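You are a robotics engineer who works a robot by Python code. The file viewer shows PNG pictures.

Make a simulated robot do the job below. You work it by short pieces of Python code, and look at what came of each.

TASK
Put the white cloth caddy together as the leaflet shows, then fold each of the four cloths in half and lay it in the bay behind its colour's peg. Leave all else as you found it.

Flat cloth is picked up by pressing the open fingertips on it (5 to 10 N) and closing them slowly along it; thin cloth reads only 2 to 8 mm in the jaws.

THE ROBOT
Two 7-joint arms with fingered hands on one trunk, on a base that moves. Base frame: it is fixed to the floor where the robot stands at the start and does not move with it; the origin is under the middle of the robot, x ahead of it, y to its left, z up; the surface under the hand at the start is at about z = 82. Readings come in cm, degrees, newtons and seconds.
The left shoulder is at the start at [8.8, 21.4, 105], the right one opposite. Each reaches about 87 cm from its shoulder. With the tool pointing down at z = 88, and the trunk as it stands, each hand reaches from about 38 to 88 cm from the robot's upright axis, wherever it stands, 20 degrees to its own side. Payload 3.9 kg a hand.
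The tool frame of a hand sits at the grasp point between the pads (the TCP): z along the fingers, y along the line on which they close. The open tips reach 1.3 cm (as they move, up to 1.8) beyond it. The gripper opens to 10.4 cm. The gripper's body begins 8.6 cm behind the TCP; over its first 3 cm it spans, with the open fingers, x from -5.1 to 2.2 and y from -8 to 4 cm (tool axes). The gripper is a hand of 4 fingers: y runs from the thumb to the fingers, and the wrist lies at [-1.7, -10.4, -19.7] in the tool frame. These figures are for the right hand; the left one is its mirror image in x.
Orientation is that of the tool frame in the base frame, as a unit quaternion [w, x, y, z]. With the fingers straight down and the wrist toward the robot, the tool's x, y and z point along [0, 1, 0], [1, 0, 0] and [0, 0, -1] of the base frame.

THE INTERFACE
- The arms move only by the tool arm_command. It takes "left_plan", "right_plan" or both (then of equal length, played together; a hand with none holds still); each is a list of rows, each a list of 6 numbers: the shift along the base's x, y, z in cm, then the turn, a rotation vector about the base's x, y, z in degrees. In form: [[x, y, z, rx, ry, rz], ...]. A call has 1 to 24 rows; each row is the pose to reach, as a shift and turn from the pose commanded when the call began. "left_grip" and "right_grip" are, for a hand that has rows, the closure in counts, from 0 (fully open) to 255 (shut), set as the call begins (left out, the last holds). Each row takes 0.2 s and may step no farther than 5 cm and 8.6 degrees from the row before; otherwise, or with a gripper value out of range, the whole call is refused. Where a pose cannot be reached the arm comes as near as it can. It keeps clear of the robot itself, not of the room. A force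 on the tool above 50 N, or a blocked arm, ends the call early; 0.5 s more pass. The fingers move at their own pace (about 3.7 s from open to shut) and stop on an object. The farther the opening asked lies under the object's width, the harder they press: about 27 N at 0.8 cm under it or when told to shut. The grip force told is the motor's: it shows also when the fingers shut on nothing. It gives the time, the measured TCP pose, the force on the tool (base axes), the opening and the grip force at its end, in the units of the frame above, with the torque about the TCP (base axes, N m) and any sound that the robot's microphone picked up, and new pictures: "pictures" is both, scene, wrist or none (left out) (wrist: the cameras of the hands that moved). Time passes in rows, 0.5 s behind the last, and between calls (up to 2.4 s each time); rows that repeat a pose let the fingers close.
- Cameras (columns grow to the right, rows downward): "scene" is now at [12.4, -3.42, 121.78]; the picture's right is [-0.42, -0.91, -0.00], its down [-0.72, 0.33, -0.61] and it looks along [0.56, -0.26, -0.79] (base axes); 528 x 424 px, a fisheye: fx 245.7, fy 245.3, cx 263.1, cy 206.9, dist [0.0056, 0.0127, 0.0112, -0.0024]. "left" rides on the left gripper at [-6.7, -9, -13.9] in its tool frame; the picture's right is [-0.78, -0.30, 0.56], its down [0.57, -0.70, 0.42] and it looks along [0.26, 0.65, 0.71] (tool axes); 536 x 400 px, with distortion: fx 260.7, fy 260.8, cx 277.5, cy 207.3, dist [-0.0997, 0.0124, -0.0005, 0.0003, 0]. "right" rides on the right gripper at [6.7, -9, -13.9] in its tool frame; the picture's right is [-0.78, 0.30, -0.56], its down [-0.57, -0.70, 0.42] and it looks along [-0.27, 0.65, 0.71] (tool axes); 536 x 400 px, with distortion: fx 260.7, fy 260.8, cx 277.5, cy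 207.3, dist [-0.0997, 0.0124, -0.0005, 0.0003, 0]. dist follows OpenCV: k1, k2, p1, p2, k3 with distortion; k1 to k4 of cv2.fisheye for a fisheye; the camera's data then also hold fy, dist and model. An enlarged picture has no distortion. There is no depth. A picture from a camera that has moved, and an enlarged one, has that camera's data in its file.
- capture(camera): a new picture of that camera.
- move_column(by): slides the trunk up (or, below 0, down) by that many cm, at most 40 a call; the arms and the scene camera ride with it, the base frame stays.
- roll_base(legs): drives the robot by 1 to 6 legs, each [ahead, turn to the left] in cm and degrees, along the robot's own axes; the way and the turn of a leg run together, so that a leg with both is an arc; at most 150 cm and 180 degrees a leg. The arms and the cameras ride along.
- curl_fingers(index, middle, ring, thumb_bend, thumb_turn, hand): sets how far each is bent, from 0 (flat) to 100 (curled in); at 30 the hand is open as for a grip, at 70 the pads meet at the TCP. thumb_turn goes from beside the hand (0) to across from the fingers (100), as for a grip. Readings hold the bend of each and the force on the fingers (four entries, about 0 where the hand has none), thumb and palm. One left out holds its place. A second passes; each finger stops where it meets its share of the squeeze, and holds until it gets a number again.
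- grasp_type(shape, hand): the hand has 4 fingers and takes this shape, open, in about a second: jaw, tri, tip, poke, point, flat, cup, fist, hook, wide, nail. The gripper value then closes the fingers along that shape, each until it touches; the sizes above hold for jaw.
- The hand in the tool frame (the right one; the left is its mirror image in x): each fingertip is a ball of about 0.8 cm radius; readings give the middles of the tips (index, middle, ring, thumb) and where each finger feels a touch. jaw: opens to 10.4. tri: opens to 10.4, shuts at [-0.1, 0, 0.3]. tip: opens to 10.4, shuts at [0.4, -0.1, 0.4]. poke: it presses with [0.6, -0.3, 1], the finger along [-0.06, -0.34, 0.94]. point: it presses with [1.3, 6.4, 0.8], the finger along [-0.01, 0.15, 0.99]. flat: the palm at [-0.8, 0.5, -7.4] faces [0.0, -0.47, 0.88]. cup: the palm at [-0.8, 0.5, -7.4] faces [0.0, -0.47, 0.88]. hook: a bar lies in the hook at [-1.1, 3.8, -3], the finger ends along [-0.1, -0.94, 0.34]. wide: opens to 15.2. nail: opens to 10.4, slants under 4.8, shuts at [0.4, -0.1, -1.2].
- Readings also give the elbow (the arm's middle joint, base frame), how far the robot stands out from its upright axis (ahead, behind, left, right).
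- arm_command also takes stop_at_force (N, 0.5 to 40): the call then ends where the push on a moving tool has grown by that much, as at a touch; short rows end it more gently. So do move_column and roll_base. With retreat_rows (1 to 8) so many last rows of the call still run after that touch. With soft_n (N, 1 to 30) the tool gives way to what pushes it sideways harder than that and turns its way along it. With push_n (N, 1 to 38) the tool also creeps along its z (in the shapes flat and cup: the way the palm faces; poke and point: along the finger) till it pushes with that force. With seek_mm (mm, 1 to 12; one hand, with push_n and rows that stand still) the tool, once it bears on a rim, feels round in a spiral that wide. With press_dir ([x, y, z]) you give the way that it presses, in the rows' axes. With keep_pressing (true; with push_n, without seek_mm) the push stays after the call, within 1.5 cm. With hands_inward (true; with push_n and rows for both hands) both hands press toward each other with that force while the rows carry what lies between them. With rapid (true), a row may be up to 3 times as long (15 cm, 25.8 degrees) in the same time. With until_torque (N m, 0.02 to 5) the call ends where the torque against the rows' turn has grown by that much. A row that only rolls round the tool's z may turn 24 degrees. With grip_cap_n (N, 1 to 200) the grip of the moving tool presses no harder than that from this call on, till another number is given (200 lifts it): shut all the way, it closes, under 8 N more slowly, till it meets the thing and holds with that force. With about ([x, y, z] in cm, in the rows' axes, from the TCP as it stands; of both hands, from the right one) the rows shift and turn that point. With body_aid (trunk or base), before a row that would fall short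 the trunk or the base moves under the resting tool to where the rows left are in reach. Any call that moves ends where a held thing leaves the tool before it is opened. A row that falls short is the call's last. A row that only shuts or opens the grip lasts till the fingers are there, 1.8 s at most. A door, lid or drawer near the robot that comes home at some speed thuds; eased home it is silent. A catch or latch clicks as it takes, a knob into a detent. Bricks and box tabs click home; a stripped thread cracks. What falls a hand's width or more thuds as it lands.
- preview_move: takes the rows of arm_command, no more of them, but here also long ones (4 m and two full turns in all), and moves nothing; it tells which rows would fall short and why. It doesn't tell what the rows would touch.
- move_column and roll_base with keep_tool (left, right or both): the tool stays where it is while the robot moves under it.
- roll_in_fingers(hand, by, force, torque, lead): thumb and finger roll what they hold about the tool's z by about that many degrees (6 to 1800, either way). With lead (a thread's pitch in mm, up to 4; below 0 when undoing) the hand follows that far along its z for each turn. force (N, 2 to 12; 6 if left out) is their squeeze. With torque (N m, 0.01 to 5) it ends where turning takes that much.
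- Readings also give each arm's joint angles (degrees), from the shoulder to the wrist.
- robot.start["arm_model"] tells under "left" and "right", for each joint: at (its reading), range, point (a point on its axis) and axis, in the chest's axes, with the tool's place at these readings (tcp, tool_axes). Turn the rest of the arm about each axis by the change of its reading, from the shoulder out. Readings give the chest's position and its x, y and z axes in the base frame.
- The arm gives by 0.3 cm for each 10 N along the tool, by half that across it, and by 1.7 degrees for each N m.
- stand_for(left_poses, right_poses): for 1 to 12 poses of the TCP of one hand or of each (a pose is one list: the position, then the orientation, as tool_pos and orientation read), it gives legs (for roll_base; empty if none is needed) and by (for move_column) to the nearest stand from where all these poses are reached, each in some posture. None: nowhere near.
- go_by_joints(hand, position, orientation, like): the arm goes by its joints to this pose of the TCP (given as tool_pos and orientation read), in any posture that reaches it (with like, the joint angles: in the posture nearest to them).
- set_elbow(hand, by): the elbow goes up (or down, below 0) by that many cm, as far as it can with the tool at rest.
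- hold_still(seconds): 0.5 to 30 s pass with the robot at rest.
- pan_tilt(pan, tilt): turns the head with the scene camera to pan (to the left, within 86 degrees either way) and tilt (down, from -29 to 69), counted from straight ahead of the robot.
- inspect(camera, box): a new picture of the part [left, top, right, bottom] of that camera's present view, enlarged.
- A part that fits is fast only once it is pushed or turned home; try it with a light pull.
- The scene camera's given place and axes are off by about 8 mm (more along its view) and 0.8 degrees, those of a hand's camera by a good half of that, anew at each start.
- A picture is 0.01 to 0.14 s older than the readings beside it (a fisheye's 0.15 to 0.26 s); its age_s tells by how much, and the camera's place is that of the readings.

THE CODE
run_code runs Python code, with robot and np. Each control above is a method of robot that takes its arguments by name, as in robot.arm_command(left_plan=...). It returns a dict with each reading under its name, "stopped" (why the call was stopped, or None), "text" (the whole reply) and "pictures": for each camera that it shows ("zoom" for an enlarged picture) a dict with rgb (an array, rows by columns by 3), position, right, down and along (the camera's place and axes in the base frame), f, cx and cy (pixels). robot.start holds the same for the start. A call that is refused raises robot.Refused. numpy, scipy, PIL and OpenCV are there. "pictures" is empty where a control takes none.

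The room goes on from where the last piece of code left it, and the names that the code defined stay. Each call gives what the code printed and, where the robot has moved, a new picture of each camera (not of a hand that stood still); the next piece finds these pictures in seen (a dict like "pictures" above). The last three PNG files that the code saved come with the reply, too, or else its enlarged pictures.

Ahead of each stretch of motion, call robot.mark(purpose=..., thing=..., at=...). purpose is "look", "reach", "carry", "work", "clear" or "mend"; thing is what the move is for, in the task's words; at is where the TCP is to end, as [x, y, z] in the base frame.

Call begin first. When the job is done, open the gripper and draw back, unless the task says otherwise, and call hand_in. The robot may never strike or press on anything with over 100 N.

Request:
begin()

```text
The code runs in /workdir/runs/start0.
time_s: 0.0
left_tool_pos: [51.73, -9.76, 113.48]
left_orientation: [-0.001, 0.705, 0.709, 0.001]
left_contact_force: [0.0, 0.0, 0.0]
left_ft_torque: [0.0, 0.0, 0.0]
left_finger_gap: 10.36
left_finger_force: 0.0
left_shape: jaw
left_bend: [30.0, 30.0, 30.0, 30.0, 98.0]
left_finger forces: [0.0, 0.0, 0.1, 0.0, 0.0, 0.0]
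left_fingertips: [[-1.24, 5.91, 0.31], [1.08, 6.08, 0.4], [3.58, 6.0, -0.01], [0.04, -6.01, 0.1]]
left_joint angles: [119.2, 34.6, -63.7, 70.0, -97.8, 98.6, -119.4]
left_elbow: [32.9, 22.8, 121.2]
right_tool_pos: [34.29, -50.34, 105.85]
right_orientation: [0.0, 0.706, 0.708, 0.004]
right_contact_force: [0.0, 0.0, 0.0]
right_ft_torque: [0.0, 0.0, 0.0]
right_finger_gap: 10.36
right_finger_force: 0.0
right_shape: jaw
right_bend: [30.0, 30.0, 30.0, 30.0, 98.0]
right_finger forces: [0.0, 0.0, 0.0, 0.1, 0.0, 0.1]
right_fingertips: [[1.17, 5.87, 0.38], [-1.07, 5.95, 0.41], [-3.43, 5.9, -0.07], [-0.03, -5.98, 0.06]]
right_joint angles: [-36.8, 76.3, 81.4, 120.4, 99.6, -97.0, 12.2]
right_elbow: [-1.2, -50.31, 100.6]
trunk travel left (down, up): [-47.4, 46.6]
robot x, y, heading: [0.44, 0.08, -0.0]
stands out: [59.0, 24.0, 30.0, 56.0]
chest position: [0.03, -0.01, 102.09]
chest axes: [[1.0, 0.0, -0.0001], [0.0, 1.0, 0.0002], [0.0001, -0.0002, 1.0]]
head pan, tilt: [-24.7, 52.3]
at 0 s; pictures: scene, right, left
```

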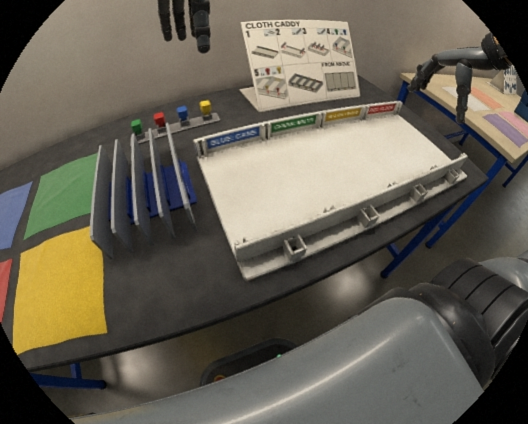

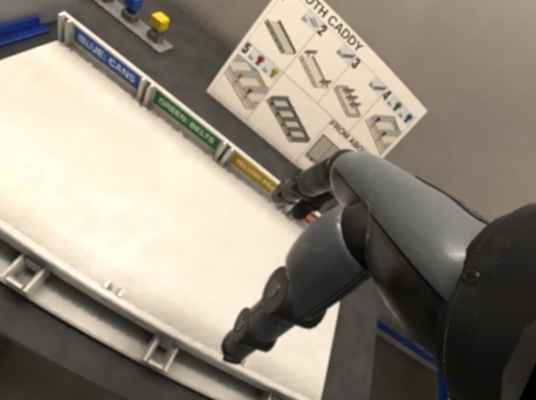

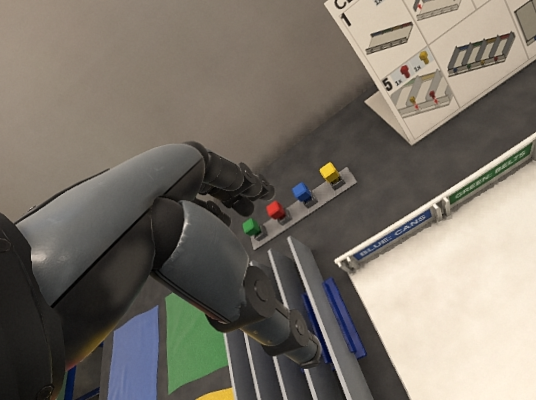

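```python
import numpy as np, cv2
from PIL import Image
print(robot.start.keys())
print(robot.start['arm_model'])
r=robot.inspect(camera='scene', box=[236,10,372,118])
print(r['text'])
r=robot.inspect(camera='right', box=[200,0,430,180])
r=robot.inspect(camera='left', box=[320,0,536,150])
```

```text
dict_keys(['stopped', 'text', 'time_s', 'left_tool_pos', 'left_orientation', 'left_contact_force', 'left_ft_torque', 'left_finger_gap', 'left_finger_force', 'left_shape', 'left_bend', 'left_finger forces', 'left_fingertips', 'left_joint angles', 'left_elbow', 'right_tool_pos', 'right_orientation', 'right_contact_force', 'right_ft_torque', 'right_finger_gap', 'right_finger_force', 'right_shape', 'right_bend', 'right_finger forces', 'right_fingertips', 'right_joint angles', 'right_elbow', 'trunk travel left (down, up)', 'robot x, y, heading', 'stands out', 'chest position', 'chest axes', 'head pan, tilt', 'pictures', 'arm_model'])
{'left': {'at': [119.2, 34.62, -63.68, 69.97, -97.84, 98.6, -119.4], 'range': [[-66.0, 170.0], [-23.0, 147.0], [-147.0, 147.0], [2.0, 144.0], [-164.0, 164.0], [-115.0, 115.0], [-172.0, 172.0]], 'point': [[6.99, 15.37, 0.0], [8.78, 21.42, 2.92], [16.0, 22.71, 7.55], [32.91, 22.83, 19.07], [38.52, 14.85, 24.79], [41.26, -8.13, 31.07], [44.56, -8.1, 26.67]], 'axis': [[0.0, -0.9554, -0.2953], [-0.4879, -0.2578, 0.8339], [-0.8328, -0.1487, -0.5332], [0.5533, -0.1923, -0.8105], [-0.3021, 0.8604, -0.4103], [0.6935, 0.4937, 0.5246], [-0.6015, -0.004, 0.7989]], 'slides': [False, False, False, False, False, False, False], 'tcp': [51.7, -9.73, 11.41], 'tool_axes': [[-0.005, 1.0, 0.0012], [1.0, 0.005, -0.0004], [-0.0004, 0.0012, -1.0]]}, 'right': {'at': [-36.83, 76.33, 81.42, 120.4, 99.6, -96.95, 12.22], 'range': [[-66.0, 170.0], [-23.0, 147.0], [-147.0, 147.0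], [2.0, 144.0], [-164.0, 164.0], [-115.0, 115.0], [-172.0, 172.0]], 'point': [[6.99, -15.33, 0.01], [5.76, -22.16, 0.4], [3.09, -30.33, -0.8], [-1.26, -50.31, -1.47], [6.5, -50.92, 6.73], [23.72, -52.09, 23.38], [27.05, -52.06, 19.01]], 'axis': [[0.0, -0.9553, 0.2957], [-0.8005, 0.1773, 0.5726], [-0.3074, -0.9415, -0.1383], [-0.7148, 0.1325, 0.6867], [0.6974, 0.2091, 0.6856], [0.1712, -0.9774, 0.1239], [0.6064, 0.0055, -0.7951]], 'slides': [False, False, False, False, False, False, False], 'tcp': [34.27, -50.29, 3.79], 'tool_axes': [[-0.003, 1.0, 0.0045], [1.0, 0.003, 0.0058], [0.0058, 0.0046, -1.0]]}}
2.86 times; it has an f, cx and cy of its own
at 0 s; pictures: 002_zoom.png, 003_zoom.png, 004_zoom.png
```

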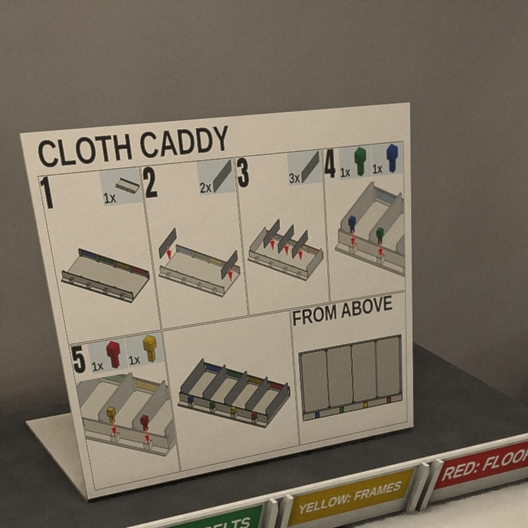

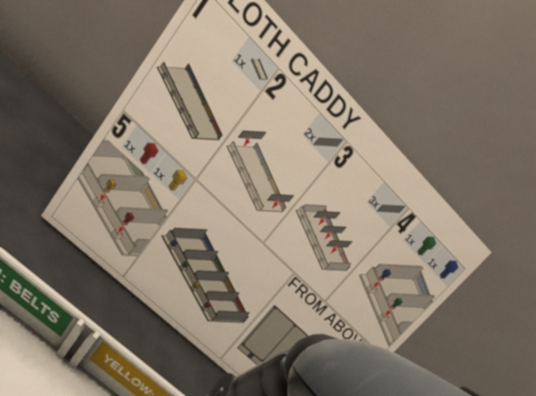

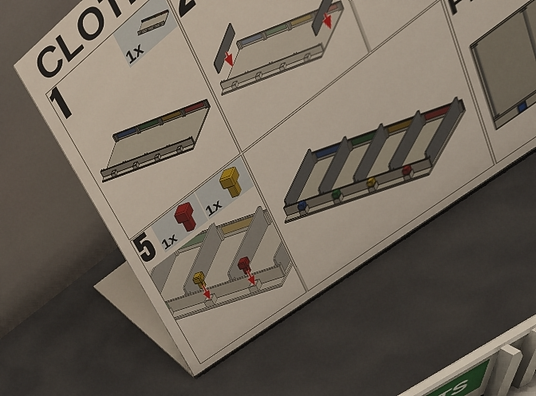

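```python
for b in ([245,26,305,70],[295,20,355,64],[252,62,312,106]):
    r=robot.inspect(camera='scene', box=b); print(r['text'])
```

```text
7.17 times; it has an f, cx and cy of its own
6.28 times; it has an f, cx and cy of its own
7.69 times; it has an f, cx and cy of its own
at 0 s; pictures: 005_zoom.png, 006_zoom.png, 007_zoom.png
```

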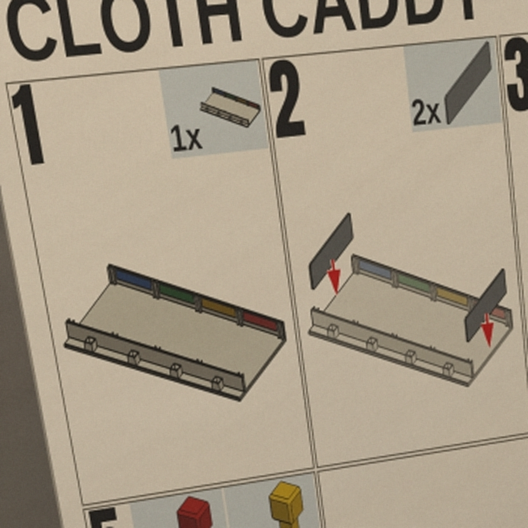

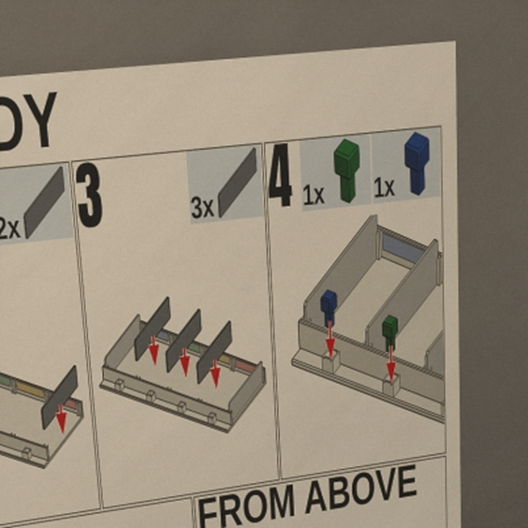

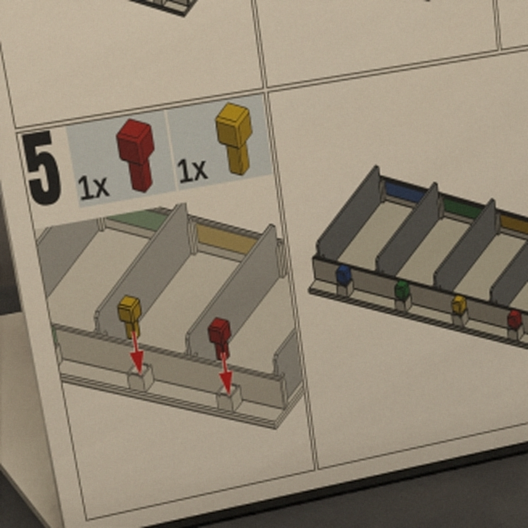

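```python
for b in ([305,58,365,102],[80,110,220,260],[120,90,230,150]):
    r=robot.inspect(camera='scene', box=b); print(r['text'])
```

```text
6.70 times; it has an f, cx and cy of its own
2.71 times; it has an f, cx and cy of its own
3.72 times; it has an f, cx and cy of its own
at 0 s; pictures: 008_zoom.png, 009_zoom.png, 010_zoom.png
```

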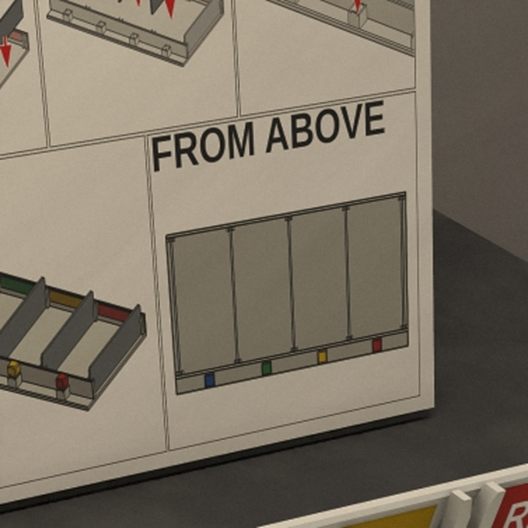

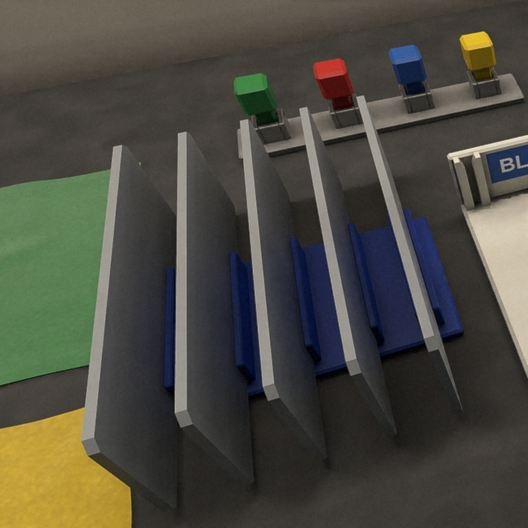

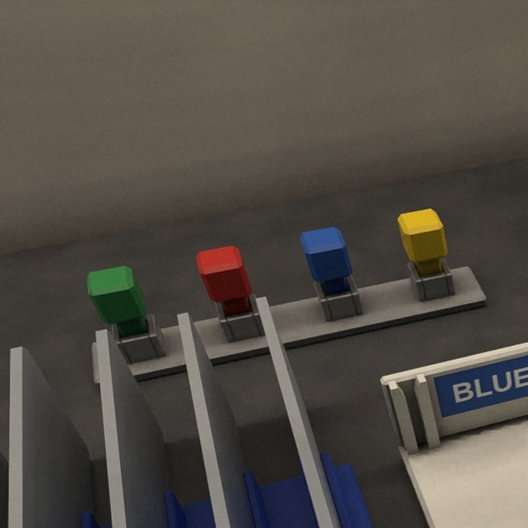

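```python
Z={}
for k,b in dict(a=[185,110,305,200],b=[220,190,340,285],c=[350,130,480,240]).items():
    r=robot.inspect(camera='scene', box=b); print(r['text']); Z[k]=r['pictures']['zoom']
print({k:(v if k!='rgb' else v.shape) for k,v in Z['a'].items()})
print({k:(v if k!='rgb' else v.shape) for k,v in robot.start['pictures']['scene'].items()})
print({k:(v if k!='rgb' else v.shape) for k,v in robot.start['pictures']['left'].items()})
```

```text
4.06 times; it has an f, cx and cy of its own
4.15 times; it has an f, cx and cy of its own
2.48 times; it has an f, cx and cy of its own
{'position': array([ 12.4 ,  -3.42, 121.78]), 'right': array([-4.180e-01, -9.084e-01, -1.000e-04]), 'down': array([-0.7191,  0.331 , -0.611 ]), 'along': array([ 0.5551, -0.2554, -0.7916]), 'f': 998.2, 'cx': 346.4, 'cy': 493.2, 'age_s': 0.217, 'rgb': (528, 528, 3)}
{'position': array([ 12.4 ,  -3.42, 121.78]), 'right': array([-4.180e-01, -9.084e-01, -1.000e-04]), 'down': array([-0.7191,  0.331 , -0.611 ]), 'along': array([ 0.5551, -0.2554, -0.7916]), 'f': 245.7, 'cx': 263.1, 'cy': 206.9, 'fy': 245.3, 'dist': array([ 0.0056,  0.0127,  0.0112, -0.0024]), 'model': 'fisheye', 'age_s': 0.217, 'rgb': (424, 528, 3)}
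{'position': array([ 42.81, -16.59, 127.44]), 'right': array([-0.2943, -0.7764, -0.5572]), 'down': array([-0.7044,  0.5703, -0.4226]), 'along': array([ 0.6459,  0.2681, -0.7147]), 'f': 260.7, 'cx': 277.5, 'cy': 207.3, 'fy': 260.8, 'dist': array([-0.0997,  0.0124, -0.0005,  0.0003,  0.    ]), 'model': 'radial', 'age_s': 0.126, 'rgb': (400, 536, 3)}
at 0 s; pictures: 011_zoom.png, 012_zoom.png, 013_zoom.png
```

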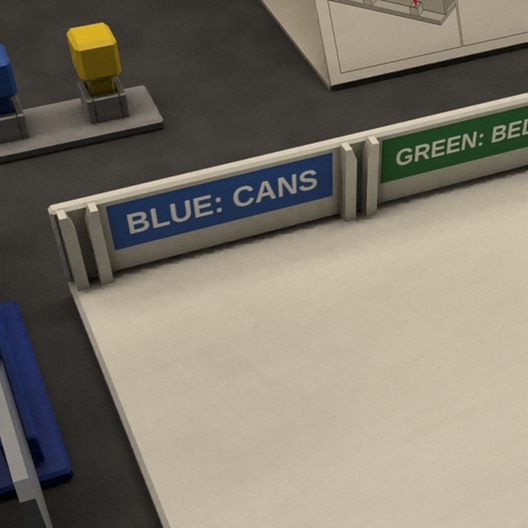

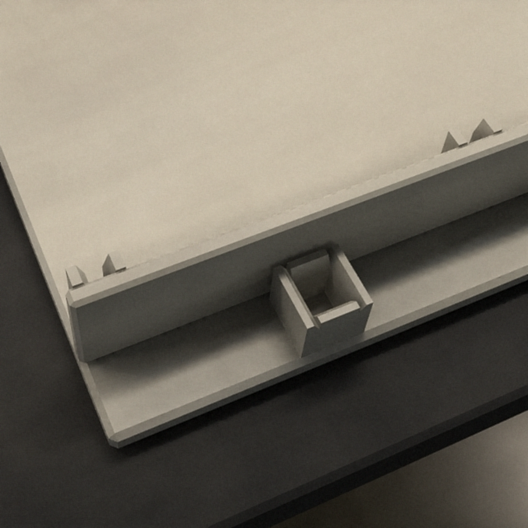

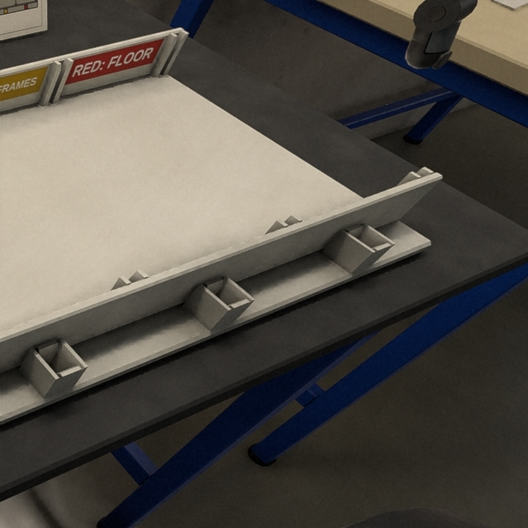

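```python
src = r'''
import numpy as np, cv2
from PIL import Image
from scipy.spatial.transform import Rotation as Rot
def Kof(p): return np.array([[p['f'],0,p['cx']],[0,p.get('fy',p['f']),p['cy']],[0,0,1.]])
def Rof(p):
    R=np.stack([p['right'],p['down'],p['along']],1).astype(float)
    u,s,vt=np.linalg.svd(R); return u@vt
def ray(p,uv):
    uv=np.array(uv,float).reshape(-1,1,2); K=Kof(p)
    m=p.get('model')
    if m=='fisheye': n=cv2.fisheye.undistortPoints(uv,K,np.array(p['dist'],float)).reshape(-1,2)
    elif m=='radial': n=cv2.undistortPointsIter(uv,K,np.array(p['dist'],float),None,None,(3,50,1e-9)).reshape(-1,2)
    else: n=(uv.reshape(-1,2)-[p['cx'],p['cy']])/p['f']
    d=np.c_[n,np.ones(len(n))]@Rof(p).T
    return d/np.linalg.norm(d,axis=1,keepdims=True)
def bp(p,uv,z):
    d=ray(p,uv); o=np.array(p['position'],float)
    r=o+d*((z-o[2])/d[:,2])[:,None]
    return r[0] if len(r)==1 else r
def proj(p,X):
    X=np.array(X,float).reshape(-1,3); c=(X-p['position'])@Rof(p); m=p.get('model')
    x=c[:,0]/c[:,2]; y=c[:,1]/c[:,2]
    if m=='fisheye':
        rr=np.hypot(c[:,0],c[:,1]); th=np.arctan2(rr,c[:,2]); k=p['dist']
        td=th*(1+k[0]*th**2+k[1]*th**4+k[2]*th**6+k[3]*th**8); s=td/np.maximum(rr,1e-9)
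        x=c[:,0]*s; y=c[:,1]*s
    elif m=='radial':
        k1,k2,p1,p2,k3=p['dist']; r2=x*x+y*y; g=1+k1*r2+k2*r2**2+k3*r2**3
        x,y=x*g+2*p1*x*y+p2*(r2+2*x*x), y*g+p1*(r2+2*y*y)+2*p2*x*y
        bad=(c[:,2]<=0)|(r2>4); x=np.where(bad,-99,x); y=np.where(bad,-99,y)
    return np.c_[p['f']*x+p['cx'],p.get('fy',p['f'])*y+p['cy']]
def tri(obs):
    A=np.zeros((3,3)); b=np.zeros(3); L=[]
    for p,uv in obs:
        d=ray(p,uv)[0]; M=np.eye(3)-np.outer(d,d); A+=M; b+=M@p['position']; L.append((M,np.array(p['position'])))
    X=np.linalg.solve(A,b)
    return X,[round(float(np.linalg.norm(M@(X-o))),2) for M,o in L]
def topview(p,z,xr,yr,s=10,name=None,grid=5):
    xs=np.arange(xr[1],xr[0],-1/s); ys=np.arange(yr[1],yr[0],-1/s)
    Xg,Yg=np.meshgrid(xs,ys,indexing='ij')
    uv=proj(p,np.c_[Xg.ravel(),Yg.ravel(),np.full(Xg.size,z)]).astype(np.float32).reshape(*Xg.shape,2)
    im=cv2.remap(np.ascontiguousarray(p['rgb']),uv[...,0],uv[...,1],cv2.INTER_CUBIC)
    if grid:
        ov=im.copy()
        for x in np.arange(np.ceil(xr[0]/grid)*grid,xr[1],grid):
            r=int(round((xr[1]-x)*s)); cv2.line(ov,(0,r),(im.shape[1],r),(0,255,255),1); cv2.putText(im,'%g'%x,(0,r-2),0,0.4,(255,0,255),1);cv2.putText(ov,'%g'%x,(0,r-2),0,0.4,(255,0,255),1)
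        for y in np.arange(np.ceil(yr[0]/grid)*grid,yr[1],grid):
            c=int(round((yr[1]-y)*s)); cv2.line(ov,(c,0),(c,im.shape[0]),(0,255,255),1); cv2.putText(im,'%g'%y,(c+2,12),0,0.4,(255,0,255),1);cv2.putText(ov,'%g'%y,(c+2,12),0,0.4,(255,0,255),1)
        im=cv2.addWeighted(im,0.75,ov,0.25,0)
    if name: Image.fromarray(im).save(name)
    return im
def up(p,name,k=2,box=None,gamma=1.0):
    im=p['rgb']
    if box: im=im[box[1]:box[3],box[0]:box[2]]
    im=cv2.resize(np.ascontiguousarray(im),None,fx=k,fy=k,interpolation=cv2.INTER_CUBIC)
    if gamma!=1: im=(255*(im/255.)**gamma).astype(np.uint8)
    Image.fromarray(im).save(name)
def q2R(q): return Rot.from_quat([q[1],q[2],q[3],q[0]]).as_matrix()
def R2q(R):
    q=Rot.from_matrix(R).as_quat(); return [float(q[3]),float(q[0]),float(q[1]),float(q[2])]
'''
open('h.py','w').write(src); exec(src)
np.set_printoptions(precision=2,suppress=True,linewidth=160)
S0=robot.start['pictures']
topview(S0['scene'],82,(10,85),(-70,45),8,'top0.png')
up(S0['left'],'l0.png',2); up(S0['right'],'r0.png',2)
```

```text
at 0 s; pictures: top0.png, l0.png, r0.png
```

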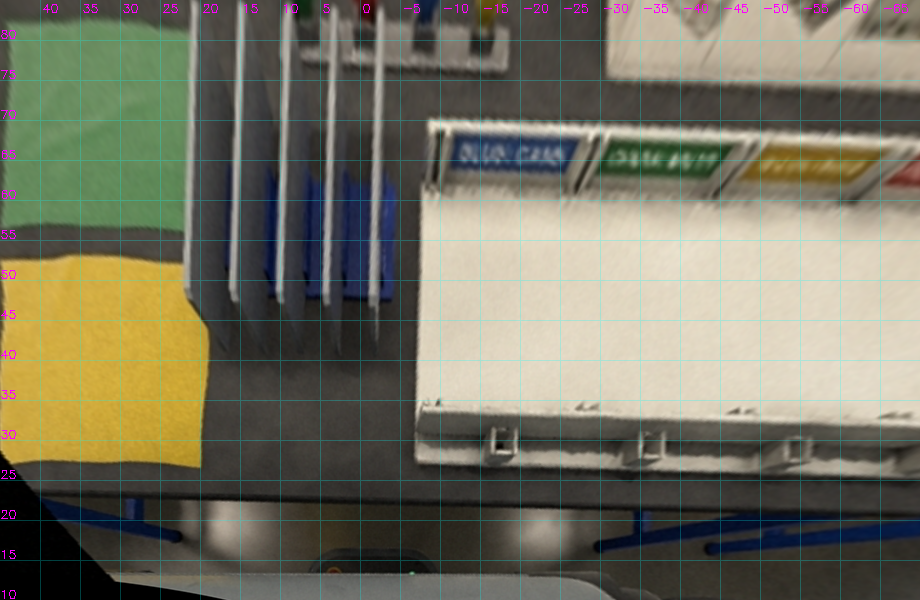

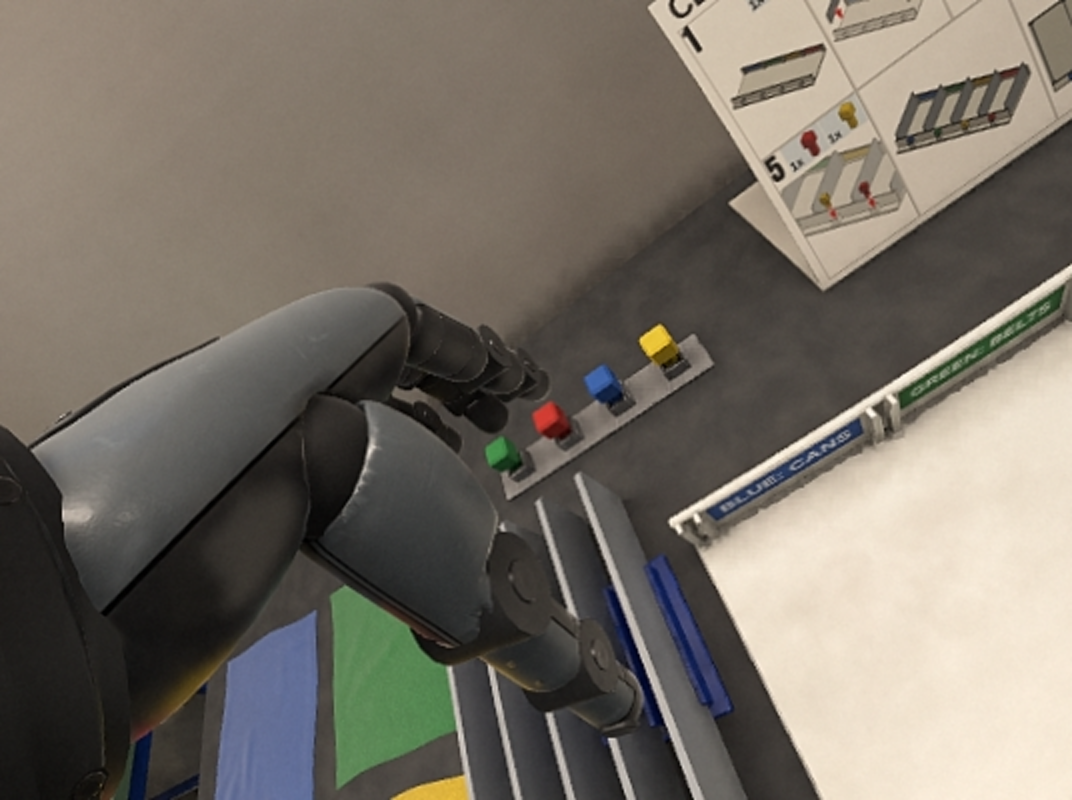

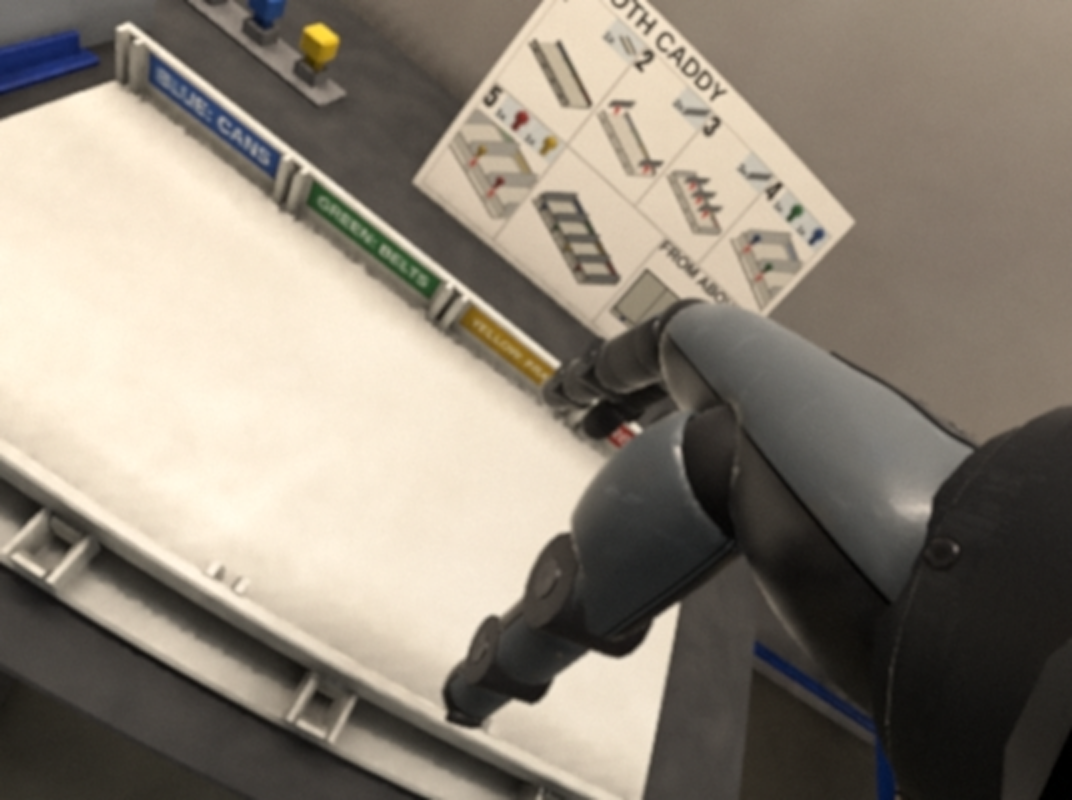

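```python
robot.mark(purpose='look',thing='cloths and panel rack',at=[51.7,-9.8,113.5])
r=robot.pan_tilt(pan=30,tilt=48); print(r['text'])
S1=r['pictures']['scene']
topview(S1,82,(10,100),(-30,90),8,'top1.png')
```

```text
time_s: 1.6
left_tool_pos: [51.73, -9.76, 113.48]
left_orientation: [-0.001, 0.705, 0.709, 0.001]
left_contact_force: [0.0, 0.0, 0.2]
left_ft_torque: [0.01, 0.01, 0.0]
left_finger_gap: 10.36
left_finger_force: 0.0
left_shape: jaw
left_bend: [30.0, 30.0, 30.0, 30.0, 98.0]
left_finger forces: [0.0, 0.0, 0.1, 0.0, 0.1, 0.0]
left_fingertips: [[-1.24, 5.91, 0.31], [1.08, 6.08, 0.4], [3.58, 6.0, -0.01], [0.04, -6.01, 0.1]]
left_joint angles: [119.2, 34.6, -63.7, 70.0, -97.8, 98.6, -119.4]
left_elbow: [32.9, 22.8, 121.2]
right_tool_pos: [34.28, -50.34, 105.85]
right_orientation: [0.0, 0.706, 0.708, 0.004]
right_contact_force: [0.0, 0.1, 0.0]
right_ft_torque: [-0.02, 0.0, 0.0]
right_finger_gap: 10.36
right_finger_force: 0.0
right_shape: jaw
right_bend: [30.0, 30.0, 30.0, 30.0, 98.0]
right_finger forces: [0.1, 0.0, 0.0, 0.0, 0.0, 0.0]
right_fingertips: [[1.17, 5.87, 0.38], [-1.07, 5.95, 0.41], [-3.43, 5.9, -0.07], [-0.03, -5.98, 0.06]]
right_joint angles: [-36.8, 76.3, 81.4, 120.4, 99.6, -97.0, 12.2]
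right_elbow: [-1.2, -50.31, 100.6]
trunk travel left (down, up): [-47.4, 46.6]
robot x, y, heading: [0.44, 0.08, -0.0]
stands out: [59.0, 24.0, 30.0, 56.0]
chest position: [0.02, -0.01, 102.09]
chest axes: [[1.0, 0.0, -0.0001], [0.0, 1.0, 0.0002], [0.0001, -0.0002, 1.0]]
head pan, tilt: [29.9, 48.1]
at 2 s; pictures: scene, top1.png
```

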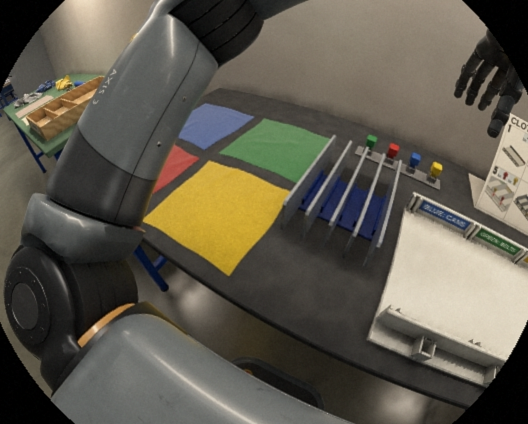

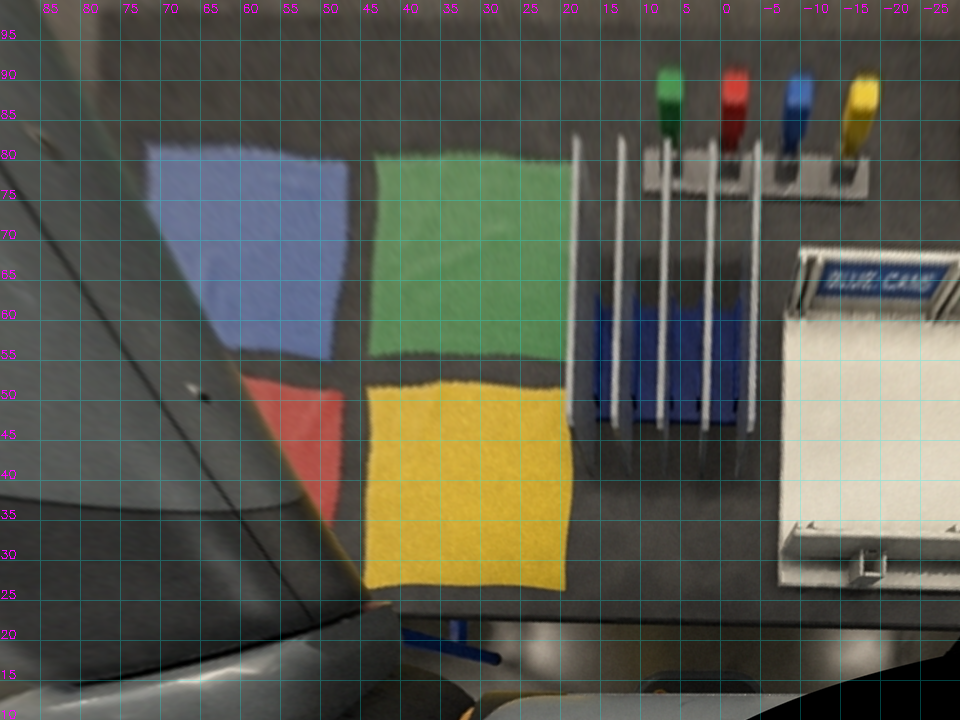

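```python
print({k:(v if k!='rgb' else v.shape) for k,v in S1.items()})
for k,b in dict(rack1=[275,125,425,275]).items():
    r=robot.inspect(camera='scene', box=b); print(r['text']); Z[k]=r['pictures']['zoom']
r=robot.inspect(camera='left', box=[215,215,395,400]); Z['lrack']=r['pictures']['zoom']
r=robot.inspect(camera='right', box=[0,0,170,127]); Z['rslot']=r['pictures']['zoom']
```

```text
{'position': array([ 12.45,   4.25, 122.41]), 'right': array([ 0.5 , -0.87, -0.  ]), 'down': array([-0.64, -0.37, -0.67]), 'along': array([ 0.58,  0.33, -0.74]), 'f': 245.7, 'cx': 263.1, 'cy': 206.9, 'fy': 245.3, 'dist': array([ 0.01,  0.01,  0.01, -0.  ]), 'model': 'fisheye', 'age_s': 0.222, 'rgb': (424, 528, 3)}
2.85 times; it has an f, cx and cy of its own
at 2 s; pictures: 016_zoom.png, 017_zoom.png, 018_zoom.png
```

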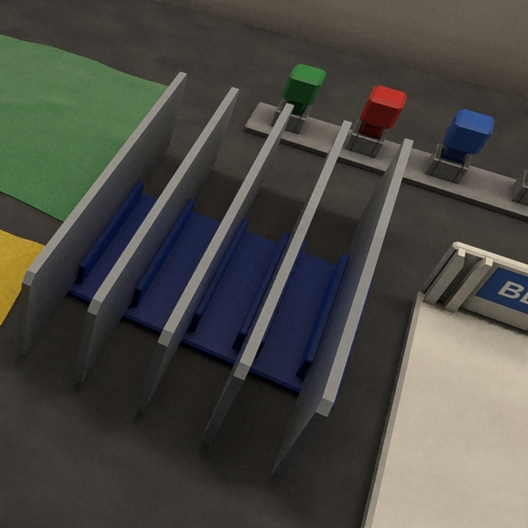

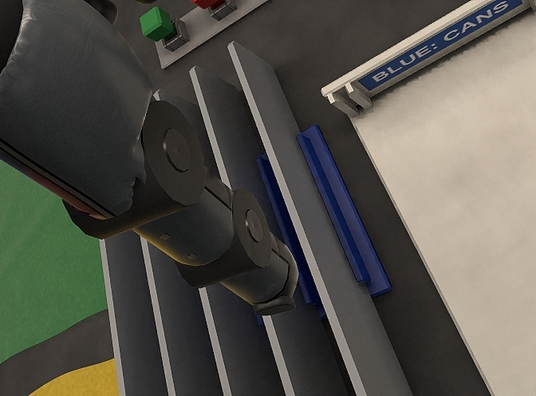

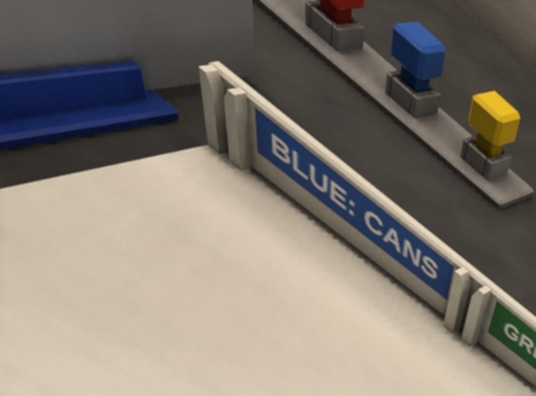

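```python
import os
print(os.getcwd(), sorted(os.listdir('.')))
im=Image.open('009_zoom.png'); print(im.info)
r=robot.inspect(camera='left', box=[315,235,375,280]); Z['lslot0']=r['pictures']['zoom']
r=robot.inspect(camera='left', box=[410,180,470,225]); Z['lslot1']=r['pictures']['zoom']
r=robot.inspect(camera='scene', box=[392,180,442,230]); Z['s1slot0']=r['pictures']['zoom']
```

```text
/workdir/runs/start0 ['.link', '.mark', '.new', '.shown', 'h.py', 'l0.png', 'now.json', 'pics', 'printed.txt', 'r0.png', 'top0.png', 'top1.png']
Traceback (most recent call last):
  File "code8", line 3, in <module>
    im=Image.open('009_zoom.png'); print(im.info)
FileNotFoundError: [Errno 2] No such file or directory: '009_zoom.png'
at 2 s; pictures: none, as the robot has not moved
```

```python
print(sorted(os.listdir('pics')))
im=Image.open('pics/009_zoom.png'); print(im.info)
r=robot.inspect(camera='left', box=[315,235,375,280]); Z['lslot0']=r['pictures']['zoom']
r=robot.inspect(camera='left', box=[410,180,470,225]); Z['lslot1']=r['pictures']['zoom']
r=robot.inspect(camera='scene', box=[392,180,442,230]); Z['s1slot0']=r['pictures']['zoom']
```

```text
['000_left.json', '000_left.png', '000_right.json', '000_right.png', '000_scene.json', '000_scene.png', '001_left.json', '001_left.png', '001_right.json', '001_right.png', '001_scene.json', '001_scene.png', '002_zoom.json', '002_zoom.png', '003_zoom.json', '003_zoom.png', '004_zoom.json', '004_zoom.png', '005_zoom.json', '005_zoom.png', '006_zoom.json', '006_zoom.png', '007_zoom.json', '007_zoom.png', '008_zoom.json', '008_zoom.png', '009_zoom.json', '009_zoom.png', '010_zoom.json', '010_zoom.png', '011_zoom.json', '011_zoom.png', '012_zoom.json', '012_zoom.png', '013_zoom.json', '013_zoom.png', '014_scene.json', '014_scene.png', '015_left.json',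 '015_left.png', '015_right.json', '015_right.png', '015_scene.json', '015_scene.png', '016_zoom.json', '016_zoom.png', '017_zoom.json', '017_zoom.png', '018_zoom.json', '018_zoom.png']
{}
at 2 s; pictures: 019_zoom.png, 020_zoom.png, 021_zoom.png
```

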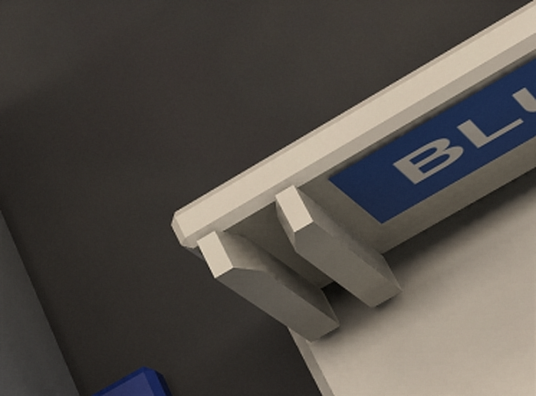

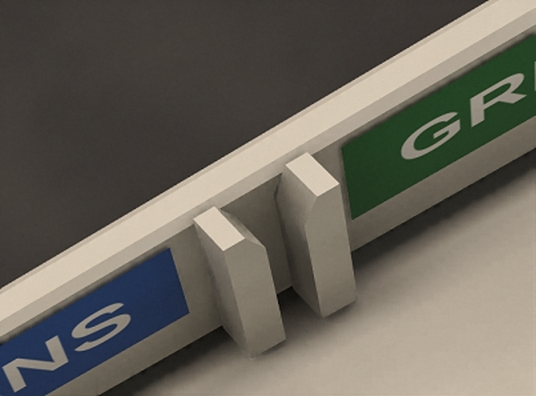

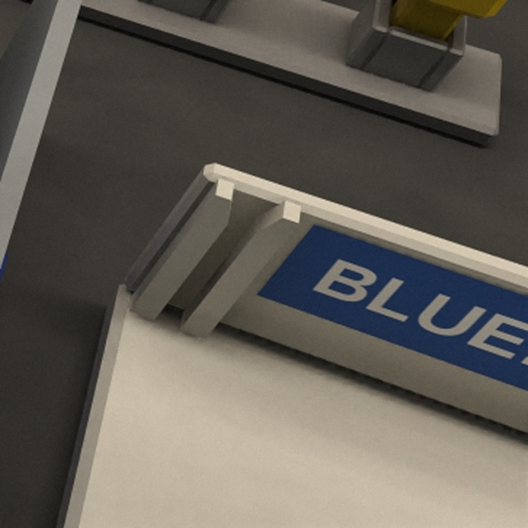

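```python
import json
print(open('pics/009_zoom.json').read())
def P(n):
    import glob
    f=glob.glob('pics/%03d_*.json'%n) if isinstance(n,int) else ['pics/%s.json'%n]
    d=json.load(open(f[0])); d={k:(np.array(v) if isinstance(v,list) else v) for k,v in d.items()}
    d['rgb']=np.array(Image.open(f[0][:-4]+'png').convert('RGB')); return d
F={
's0A':[(19,(214,254)),(21,(224,189)),(11,(61,213)),(18,(208,69))],
's0B':[(19,(294,208)),(21,(292,211)),(11,(92,206)),(18,(236,92))],
's1A':[(20,(220,229)),(11,(346,145)),(18,(462,271))],
's1B':[(20,(313,175)),(11,(372,139)),(18,(484,291))],
'p5far':[(9,(360,97)),(16,(408,141)),(17,(232,43))],
'p4far':[(9,(304,109)),(16,(346,122)),(17,(194,68))],
'p5near':[(9,(432,340)),(16,(326,403))],
'p4near':[(9,(354,364)),(16,(243,367))],
'p3near':[(9,(271,389)),(16,(165,336))],
'p2near':[(9,(181,414)),(16,(94,304))],
'p1near':[(9,(91,442)),(16,(30,273))],
'p1far':[(9,(118,146)),(16,(183,73))],
'p5nearbot':[(9,(461,411)),(16,(275,474))],
'blue':[(10,(323,237)),(16,(475,119)),(18,(419,38))],
'yellow':[(10,(419,217)),(18,(495,106))],
'green':[(10,(111,279)),(16,(309,74)),(17,(152,20))],
}
for k,v in F.items():
    print(k,*tri([(P(n),uv) for n,uv in v]))
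```

```text
{"position": [12.4, -3.42, 121.78], "right": [-0.418, -0.9084, -0.0001], "down": [-0.7191, 0.331, -0.611], "along": [0.5551, -0.2554, -0.7916], "f": 665.8, "cx": 646.1, "cy": 345.4, "age_s": 0.217}
s0A [60.37 -8.26 87.71] [0.47, 0.48, 0.11, 0.15]
s0B [60.3  -9.99 87.71] [0.45, 0.46, 0.09, 0.12]
s1A [ 60.09 -25.11  87.63] [0.21, 0.21, 0.03]
s1B [ 60.05 -26.83  87.54] [0.18, 0.18, 0.05]
p5far [68.72 -2.81 89.99] [0.13, 0.5, 0.37]
p4far [68.85  1.75 90.01] [0.12, 0.42, 0.32]
p5near [39.34 -2.09 91.18] [0.08, 0.08]
p4near [39.33  2.31 91.35] [0.08, 0.08]
p3near [39.23  6.68 91.53] [0.17, 0.17]
p2near [39.12 10.97 91.94] [0.2, 0.2]
p1near [39.57 15.34 91.7 ] [0.1, 0.1]
p1far [66.02 14.47 91.87] [0.27, 0.27]
p5nearbot [39.5  -2.06 83.1 ] [0.14, 0.14]
blue [78.89 -8.2  87.5 ] [0.3, 0.22, 0.09]
yellow [ 78.57 -15.11  87.67] [0.23, 0.23]
green [79.1   5.94 87.79] [0.2, 0.48, 0.3]
at 2 s; pictures: none, as the robot has not moved
```

```python
src2=r'''
from scipy.optimize import least_squares
AM=robot.start['arm_model']
def fk(side,q,full=False):
    m=AM[side]; R=np.eye(3); t=np.zeros(3); pts=[]
    for i in range(7):
        a=np.array(m['axis'][i]); a=a/np.linalg.norm(a); p=np.array(m['point'][i])
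        pts.append(R@p+t)
        Ri=Rot.from_rotvec(a*np.radians(q[i]-m['at'][i])).as_matrix()
        t=R@(p-Ri@p)+t; R=R@Ri
    T=np.array(m['tool_axes']).T; u,s,vt=np.linalg.svd(T); T=u@vt
    if full: return R@np.array(m['tcp'])+t,R@T,np.array(pts)
    return R@np.array(m['tcp'])+t,R@T
def Rz(a): return Rot.from_euler('z',a,degrees=True).as_matrix()
def Ry(a): return Rot.from_euler('y',a,degrees=True).as_matrix()
def Rx(a): return Rot.from_euler('x',a,degrees=True).as_matrix()
R0=np.array([[0,1,0],[1,0,0],[0,0,-1.]]).T
def Rh(h): return Rz(h)@R0
def ik(side,p,R,q0,chest=(0,0,102.09),head=0,w=0.002,margin=2):
    C=Rz(head); pl=C.T@(np.array(p,float)-chest); Rl=C.T@R
    rg=np.array(AM[side]['range']); lo=rg[:,0]+margin; hi=rg[:,1]-margin
    q0=np.clip(q0,lo+.01,hi-.01)
    def f(q):
        a,b=fk(side,q); return np.r_[a-pl,20*Rot.from_matrix(b@Rl.T).as_rotvec(),w*(q-q0)]
    s=least_squares(f,q0,bounds=(lo,hi),max_nfev=60)
    return s.x,float(np.linalg.norm(s.fun[:6]))
def ikbest(side,p,R,chest=(0,0,102.09),head=0,n=12,seed=0):
    rng=np.random.default_rng(seed); rg=np.array(AM[side]['range']); out=[]
    C=Rz(head); pl=C.T@(np.array(p,float)-chest); Rl=C.T@R
    mid=rg.mean(1); half=(rg[:,1]-rg[:,0])/2
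    def f(q):
        a,b=fk(side,q); return np.r_[a-pl,20*Rot.from_matrix(b@Rl.T).as_rotvec(),0.15*((q-mid)/half)**3]
    for i in range(n):
        q0=mid+half*rng.uniform(-.7,.7,7)
        s=least_squares(f,q0,bounds=(rg[:,0],rg[:,1]),max_nfev=60)
        e=np.linalg.norm(s.fun[:6])
        if e<0.15:
            mg=np.min(np.minimum(s.x-rg[:,0],rg[:,1]-s.x))
            if not any(np.abs(s.x-o[1]).max()<8 for o in out): out.append((mg,s.x,C@fk(side,s.x,True)[2][3]+chest))
    return sorted(out,key=lambda o:-o[0])
'''
exec(src2); open('k.py','w').write(src2)
print(fk('left',robot.start['left_joint angles']))
import time; t=time.time()
for dz in (0,15,25):
  print('dz',dz)
  for nm,side,p,h in [('rack5','right',(53.5,-2.4,89),90),('rack1','right',(53.5,15.5,89),90),('slot2','right',(46,-43,89),90),('slot2','right',(46,-43,89),-90),('slot3','right',(46,-59.6,89),-90),('slot4','right',(46,-76.5,89),-90),('rack5','left',(53.5,-2.4,89),-90),('slot1','left',(46,-26,89),-90)]:
    o=ikbest(side,p,Rh(h),chest=(0,0,102.09+dz),n=5)
    print(nm,side,h,[(round(a),np.round(b).astype(int).tolist(),np.round(c).astype(int).tolist()) for a,b,c in o[:2]])
print(time.time()-t)
r=robot.inspect(camera='scene', box=[345,205,405,275]); 
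r=robot.inspect(camera='scene', box=[395,320,455,380]);
r=robot.inspect(camera='right', box=[125,315,205,385]);
```

```text
(array([51.67, -9.75, 11.38]), array([[-0.,  1., -0.],
       [ 1.,  0.,  0.],
       [ 0., -0., -1.]]))
dz 0
rack5 right 90 [(49, [91, 60, -87, 88, -46, 58, 123], [32, -38, 110]), (45, [83, 59, -76, 86, -55, 63, 127], [33, -39, 107])]
rack1 right 90 [(40, [102, 32, -95, 69, -41, 51, 132], [37, -24, 111]), (34, [70, 17, -43, 88, 79, -81, -17], [37, -22, 95])]
slot2 right 90 [(27, [58, 103, -70, 80, -36, 88, 77], [13, -50, 110]), (26, [46, 102, -55, 79, -38, 89, 78], [13, -50, 109])]
slot2 right -90 [(19, [-23, 127, 20, 125, 88, -90, 132], [13, -45, 119]), (9, [48, -13, 38, 108, -72, -106, 33], [29, -14, 84])]
slot3 right -90 [(31, [9, 116, -20, 109, 76, -83, 110], [10, -49, 114]), (24, [71, 1, 75, 91, -79, -81, 19], [36, -19, 94])]
slot4 right -90 [(45, [75, 33, 85, 53, -80, -70, 23], [35, -34, 100]), (11, [122, 56, 136, 66, 14, 35, -151], [28, -38, 120])]
rack5 left -90 [(46, [95, 53, -90, 85, -45, 55, 126], [34, 35, 111])]
slot1 left -90 [(35, [116, 19, -106, 71, -26, 39, 137], [35, 16, 116]), (35, [83, 12, -58, 87, 82, -68, -2], [38, 17, 101])]
dz 15
rack5 right 90 [(54, [72, 53, -83, 84, -58, 50, 118], [33, -38, 116]), (52, [67, 52, -75, 83, -65, 54, 120], [33, -38, 114])]
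rack1 right 90 [(45, [91, 25, -102, 66, -41, 39, 123], [38, -23, 119]), (42, [81, 25, -86, 64, -61, 47, 130], [38, -24, 115])]
slot2 right 90 [(41, [41, 94, -68, 78, -37, 74, 67], [15, -50, 120]), (38, [30, 91, -53, 76, -43, 77, 70], [15, -50, 118])]
slot2 right -90 [(9, [-55, 138, 27, 121, 76, -71, 148], [20, -43, 132]), (0, [111, -23, 142, 107, -116, -35, 48], [31, -3, 121])]
slot3 right -90 [(36, [23, 101, -49, 108, 57, -77, 120], [12, -51, 122]), (21, [41, -2, 59, 90, -56, -81, 35], [28, -22, 96])]
slot4 right -90 [(52, [37, 95, -66, 73, 65, -60, 96], [15, -50, 120]), (50, [55, 27, 81, 52, -64, -63, 31], [32, -34, 106])]
rack5 left -90 [(50, [76, 46, -86, 80, -58, 47, 122], [35, 35, 116]), (46, [68, 44, -74, 79, -69, 54, 126], [34, 35, 113])]
slot1 left -90 [(33, [103, 10, -113, 67, -26, 27, 129], [37, 14, 123]), (32, [70, 9, -69, 84, 72, -56, -6], [36, 18, 108])]
dz 25
rack5 right 90 [(62, [63, 46, -84, 75, -59, 45, 110], [33, -36, 120]), (58, [51, 42, -65, 73, -77, 55, 114], [31, -36, 115])]
rack1 right 90 [(41, [75, 18, -95, 54, -52, 39, 118], [37, -22, 120]), (40, [68, 17, -80, 53, -70, 45, 122], [36, -22, 117])]
slot2 right 90 [(47, [37, 84, -73, 69, -37, 68, 59], [17, -50, 125]), (43, [26, 80, -54, 67, -47, 72, 64], [16, -50, 122])]
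slot2 right -90 [(22, [27, 79, -59, 116, 42, -93, 141], [16, -49, 122]), (0, [103, -20, 147, 119, 101, 23, -168], [33, -5, 127])]
slot3 right -90 [(44, [30, 91, -67, 100, 48, -69, 127], [14, -51, 127]), (42, [18, 87, -51, 99, 45, -73, 124], [13, -51, 125])]
slot4 right -90 [(61, [38, 83, -77, 63, 62, -51, 101], [18, -50, 125]), (50, [50, 84, -97, 63, 69, -46, 104], [19, -49, 127])]
rack5 left -90 [(57, [69, 39, -90, 72, -56, 41, 112], [35, 33, 121]), (54, [58, 37, -72, 70, -74, 50, 118], [33, 33, 116])]
slot1 left -90 [(27, [77, 4, -93, 52, -65, 35, 136], [36, 15, 120]), (26, [63, 3, -74, 74, 68, -49, -13], [34, 16, 114])]
6.502760648727417
at 2 s; pictures: 022_zoom.png, 023_zoom.png, 024_zoom.png
```

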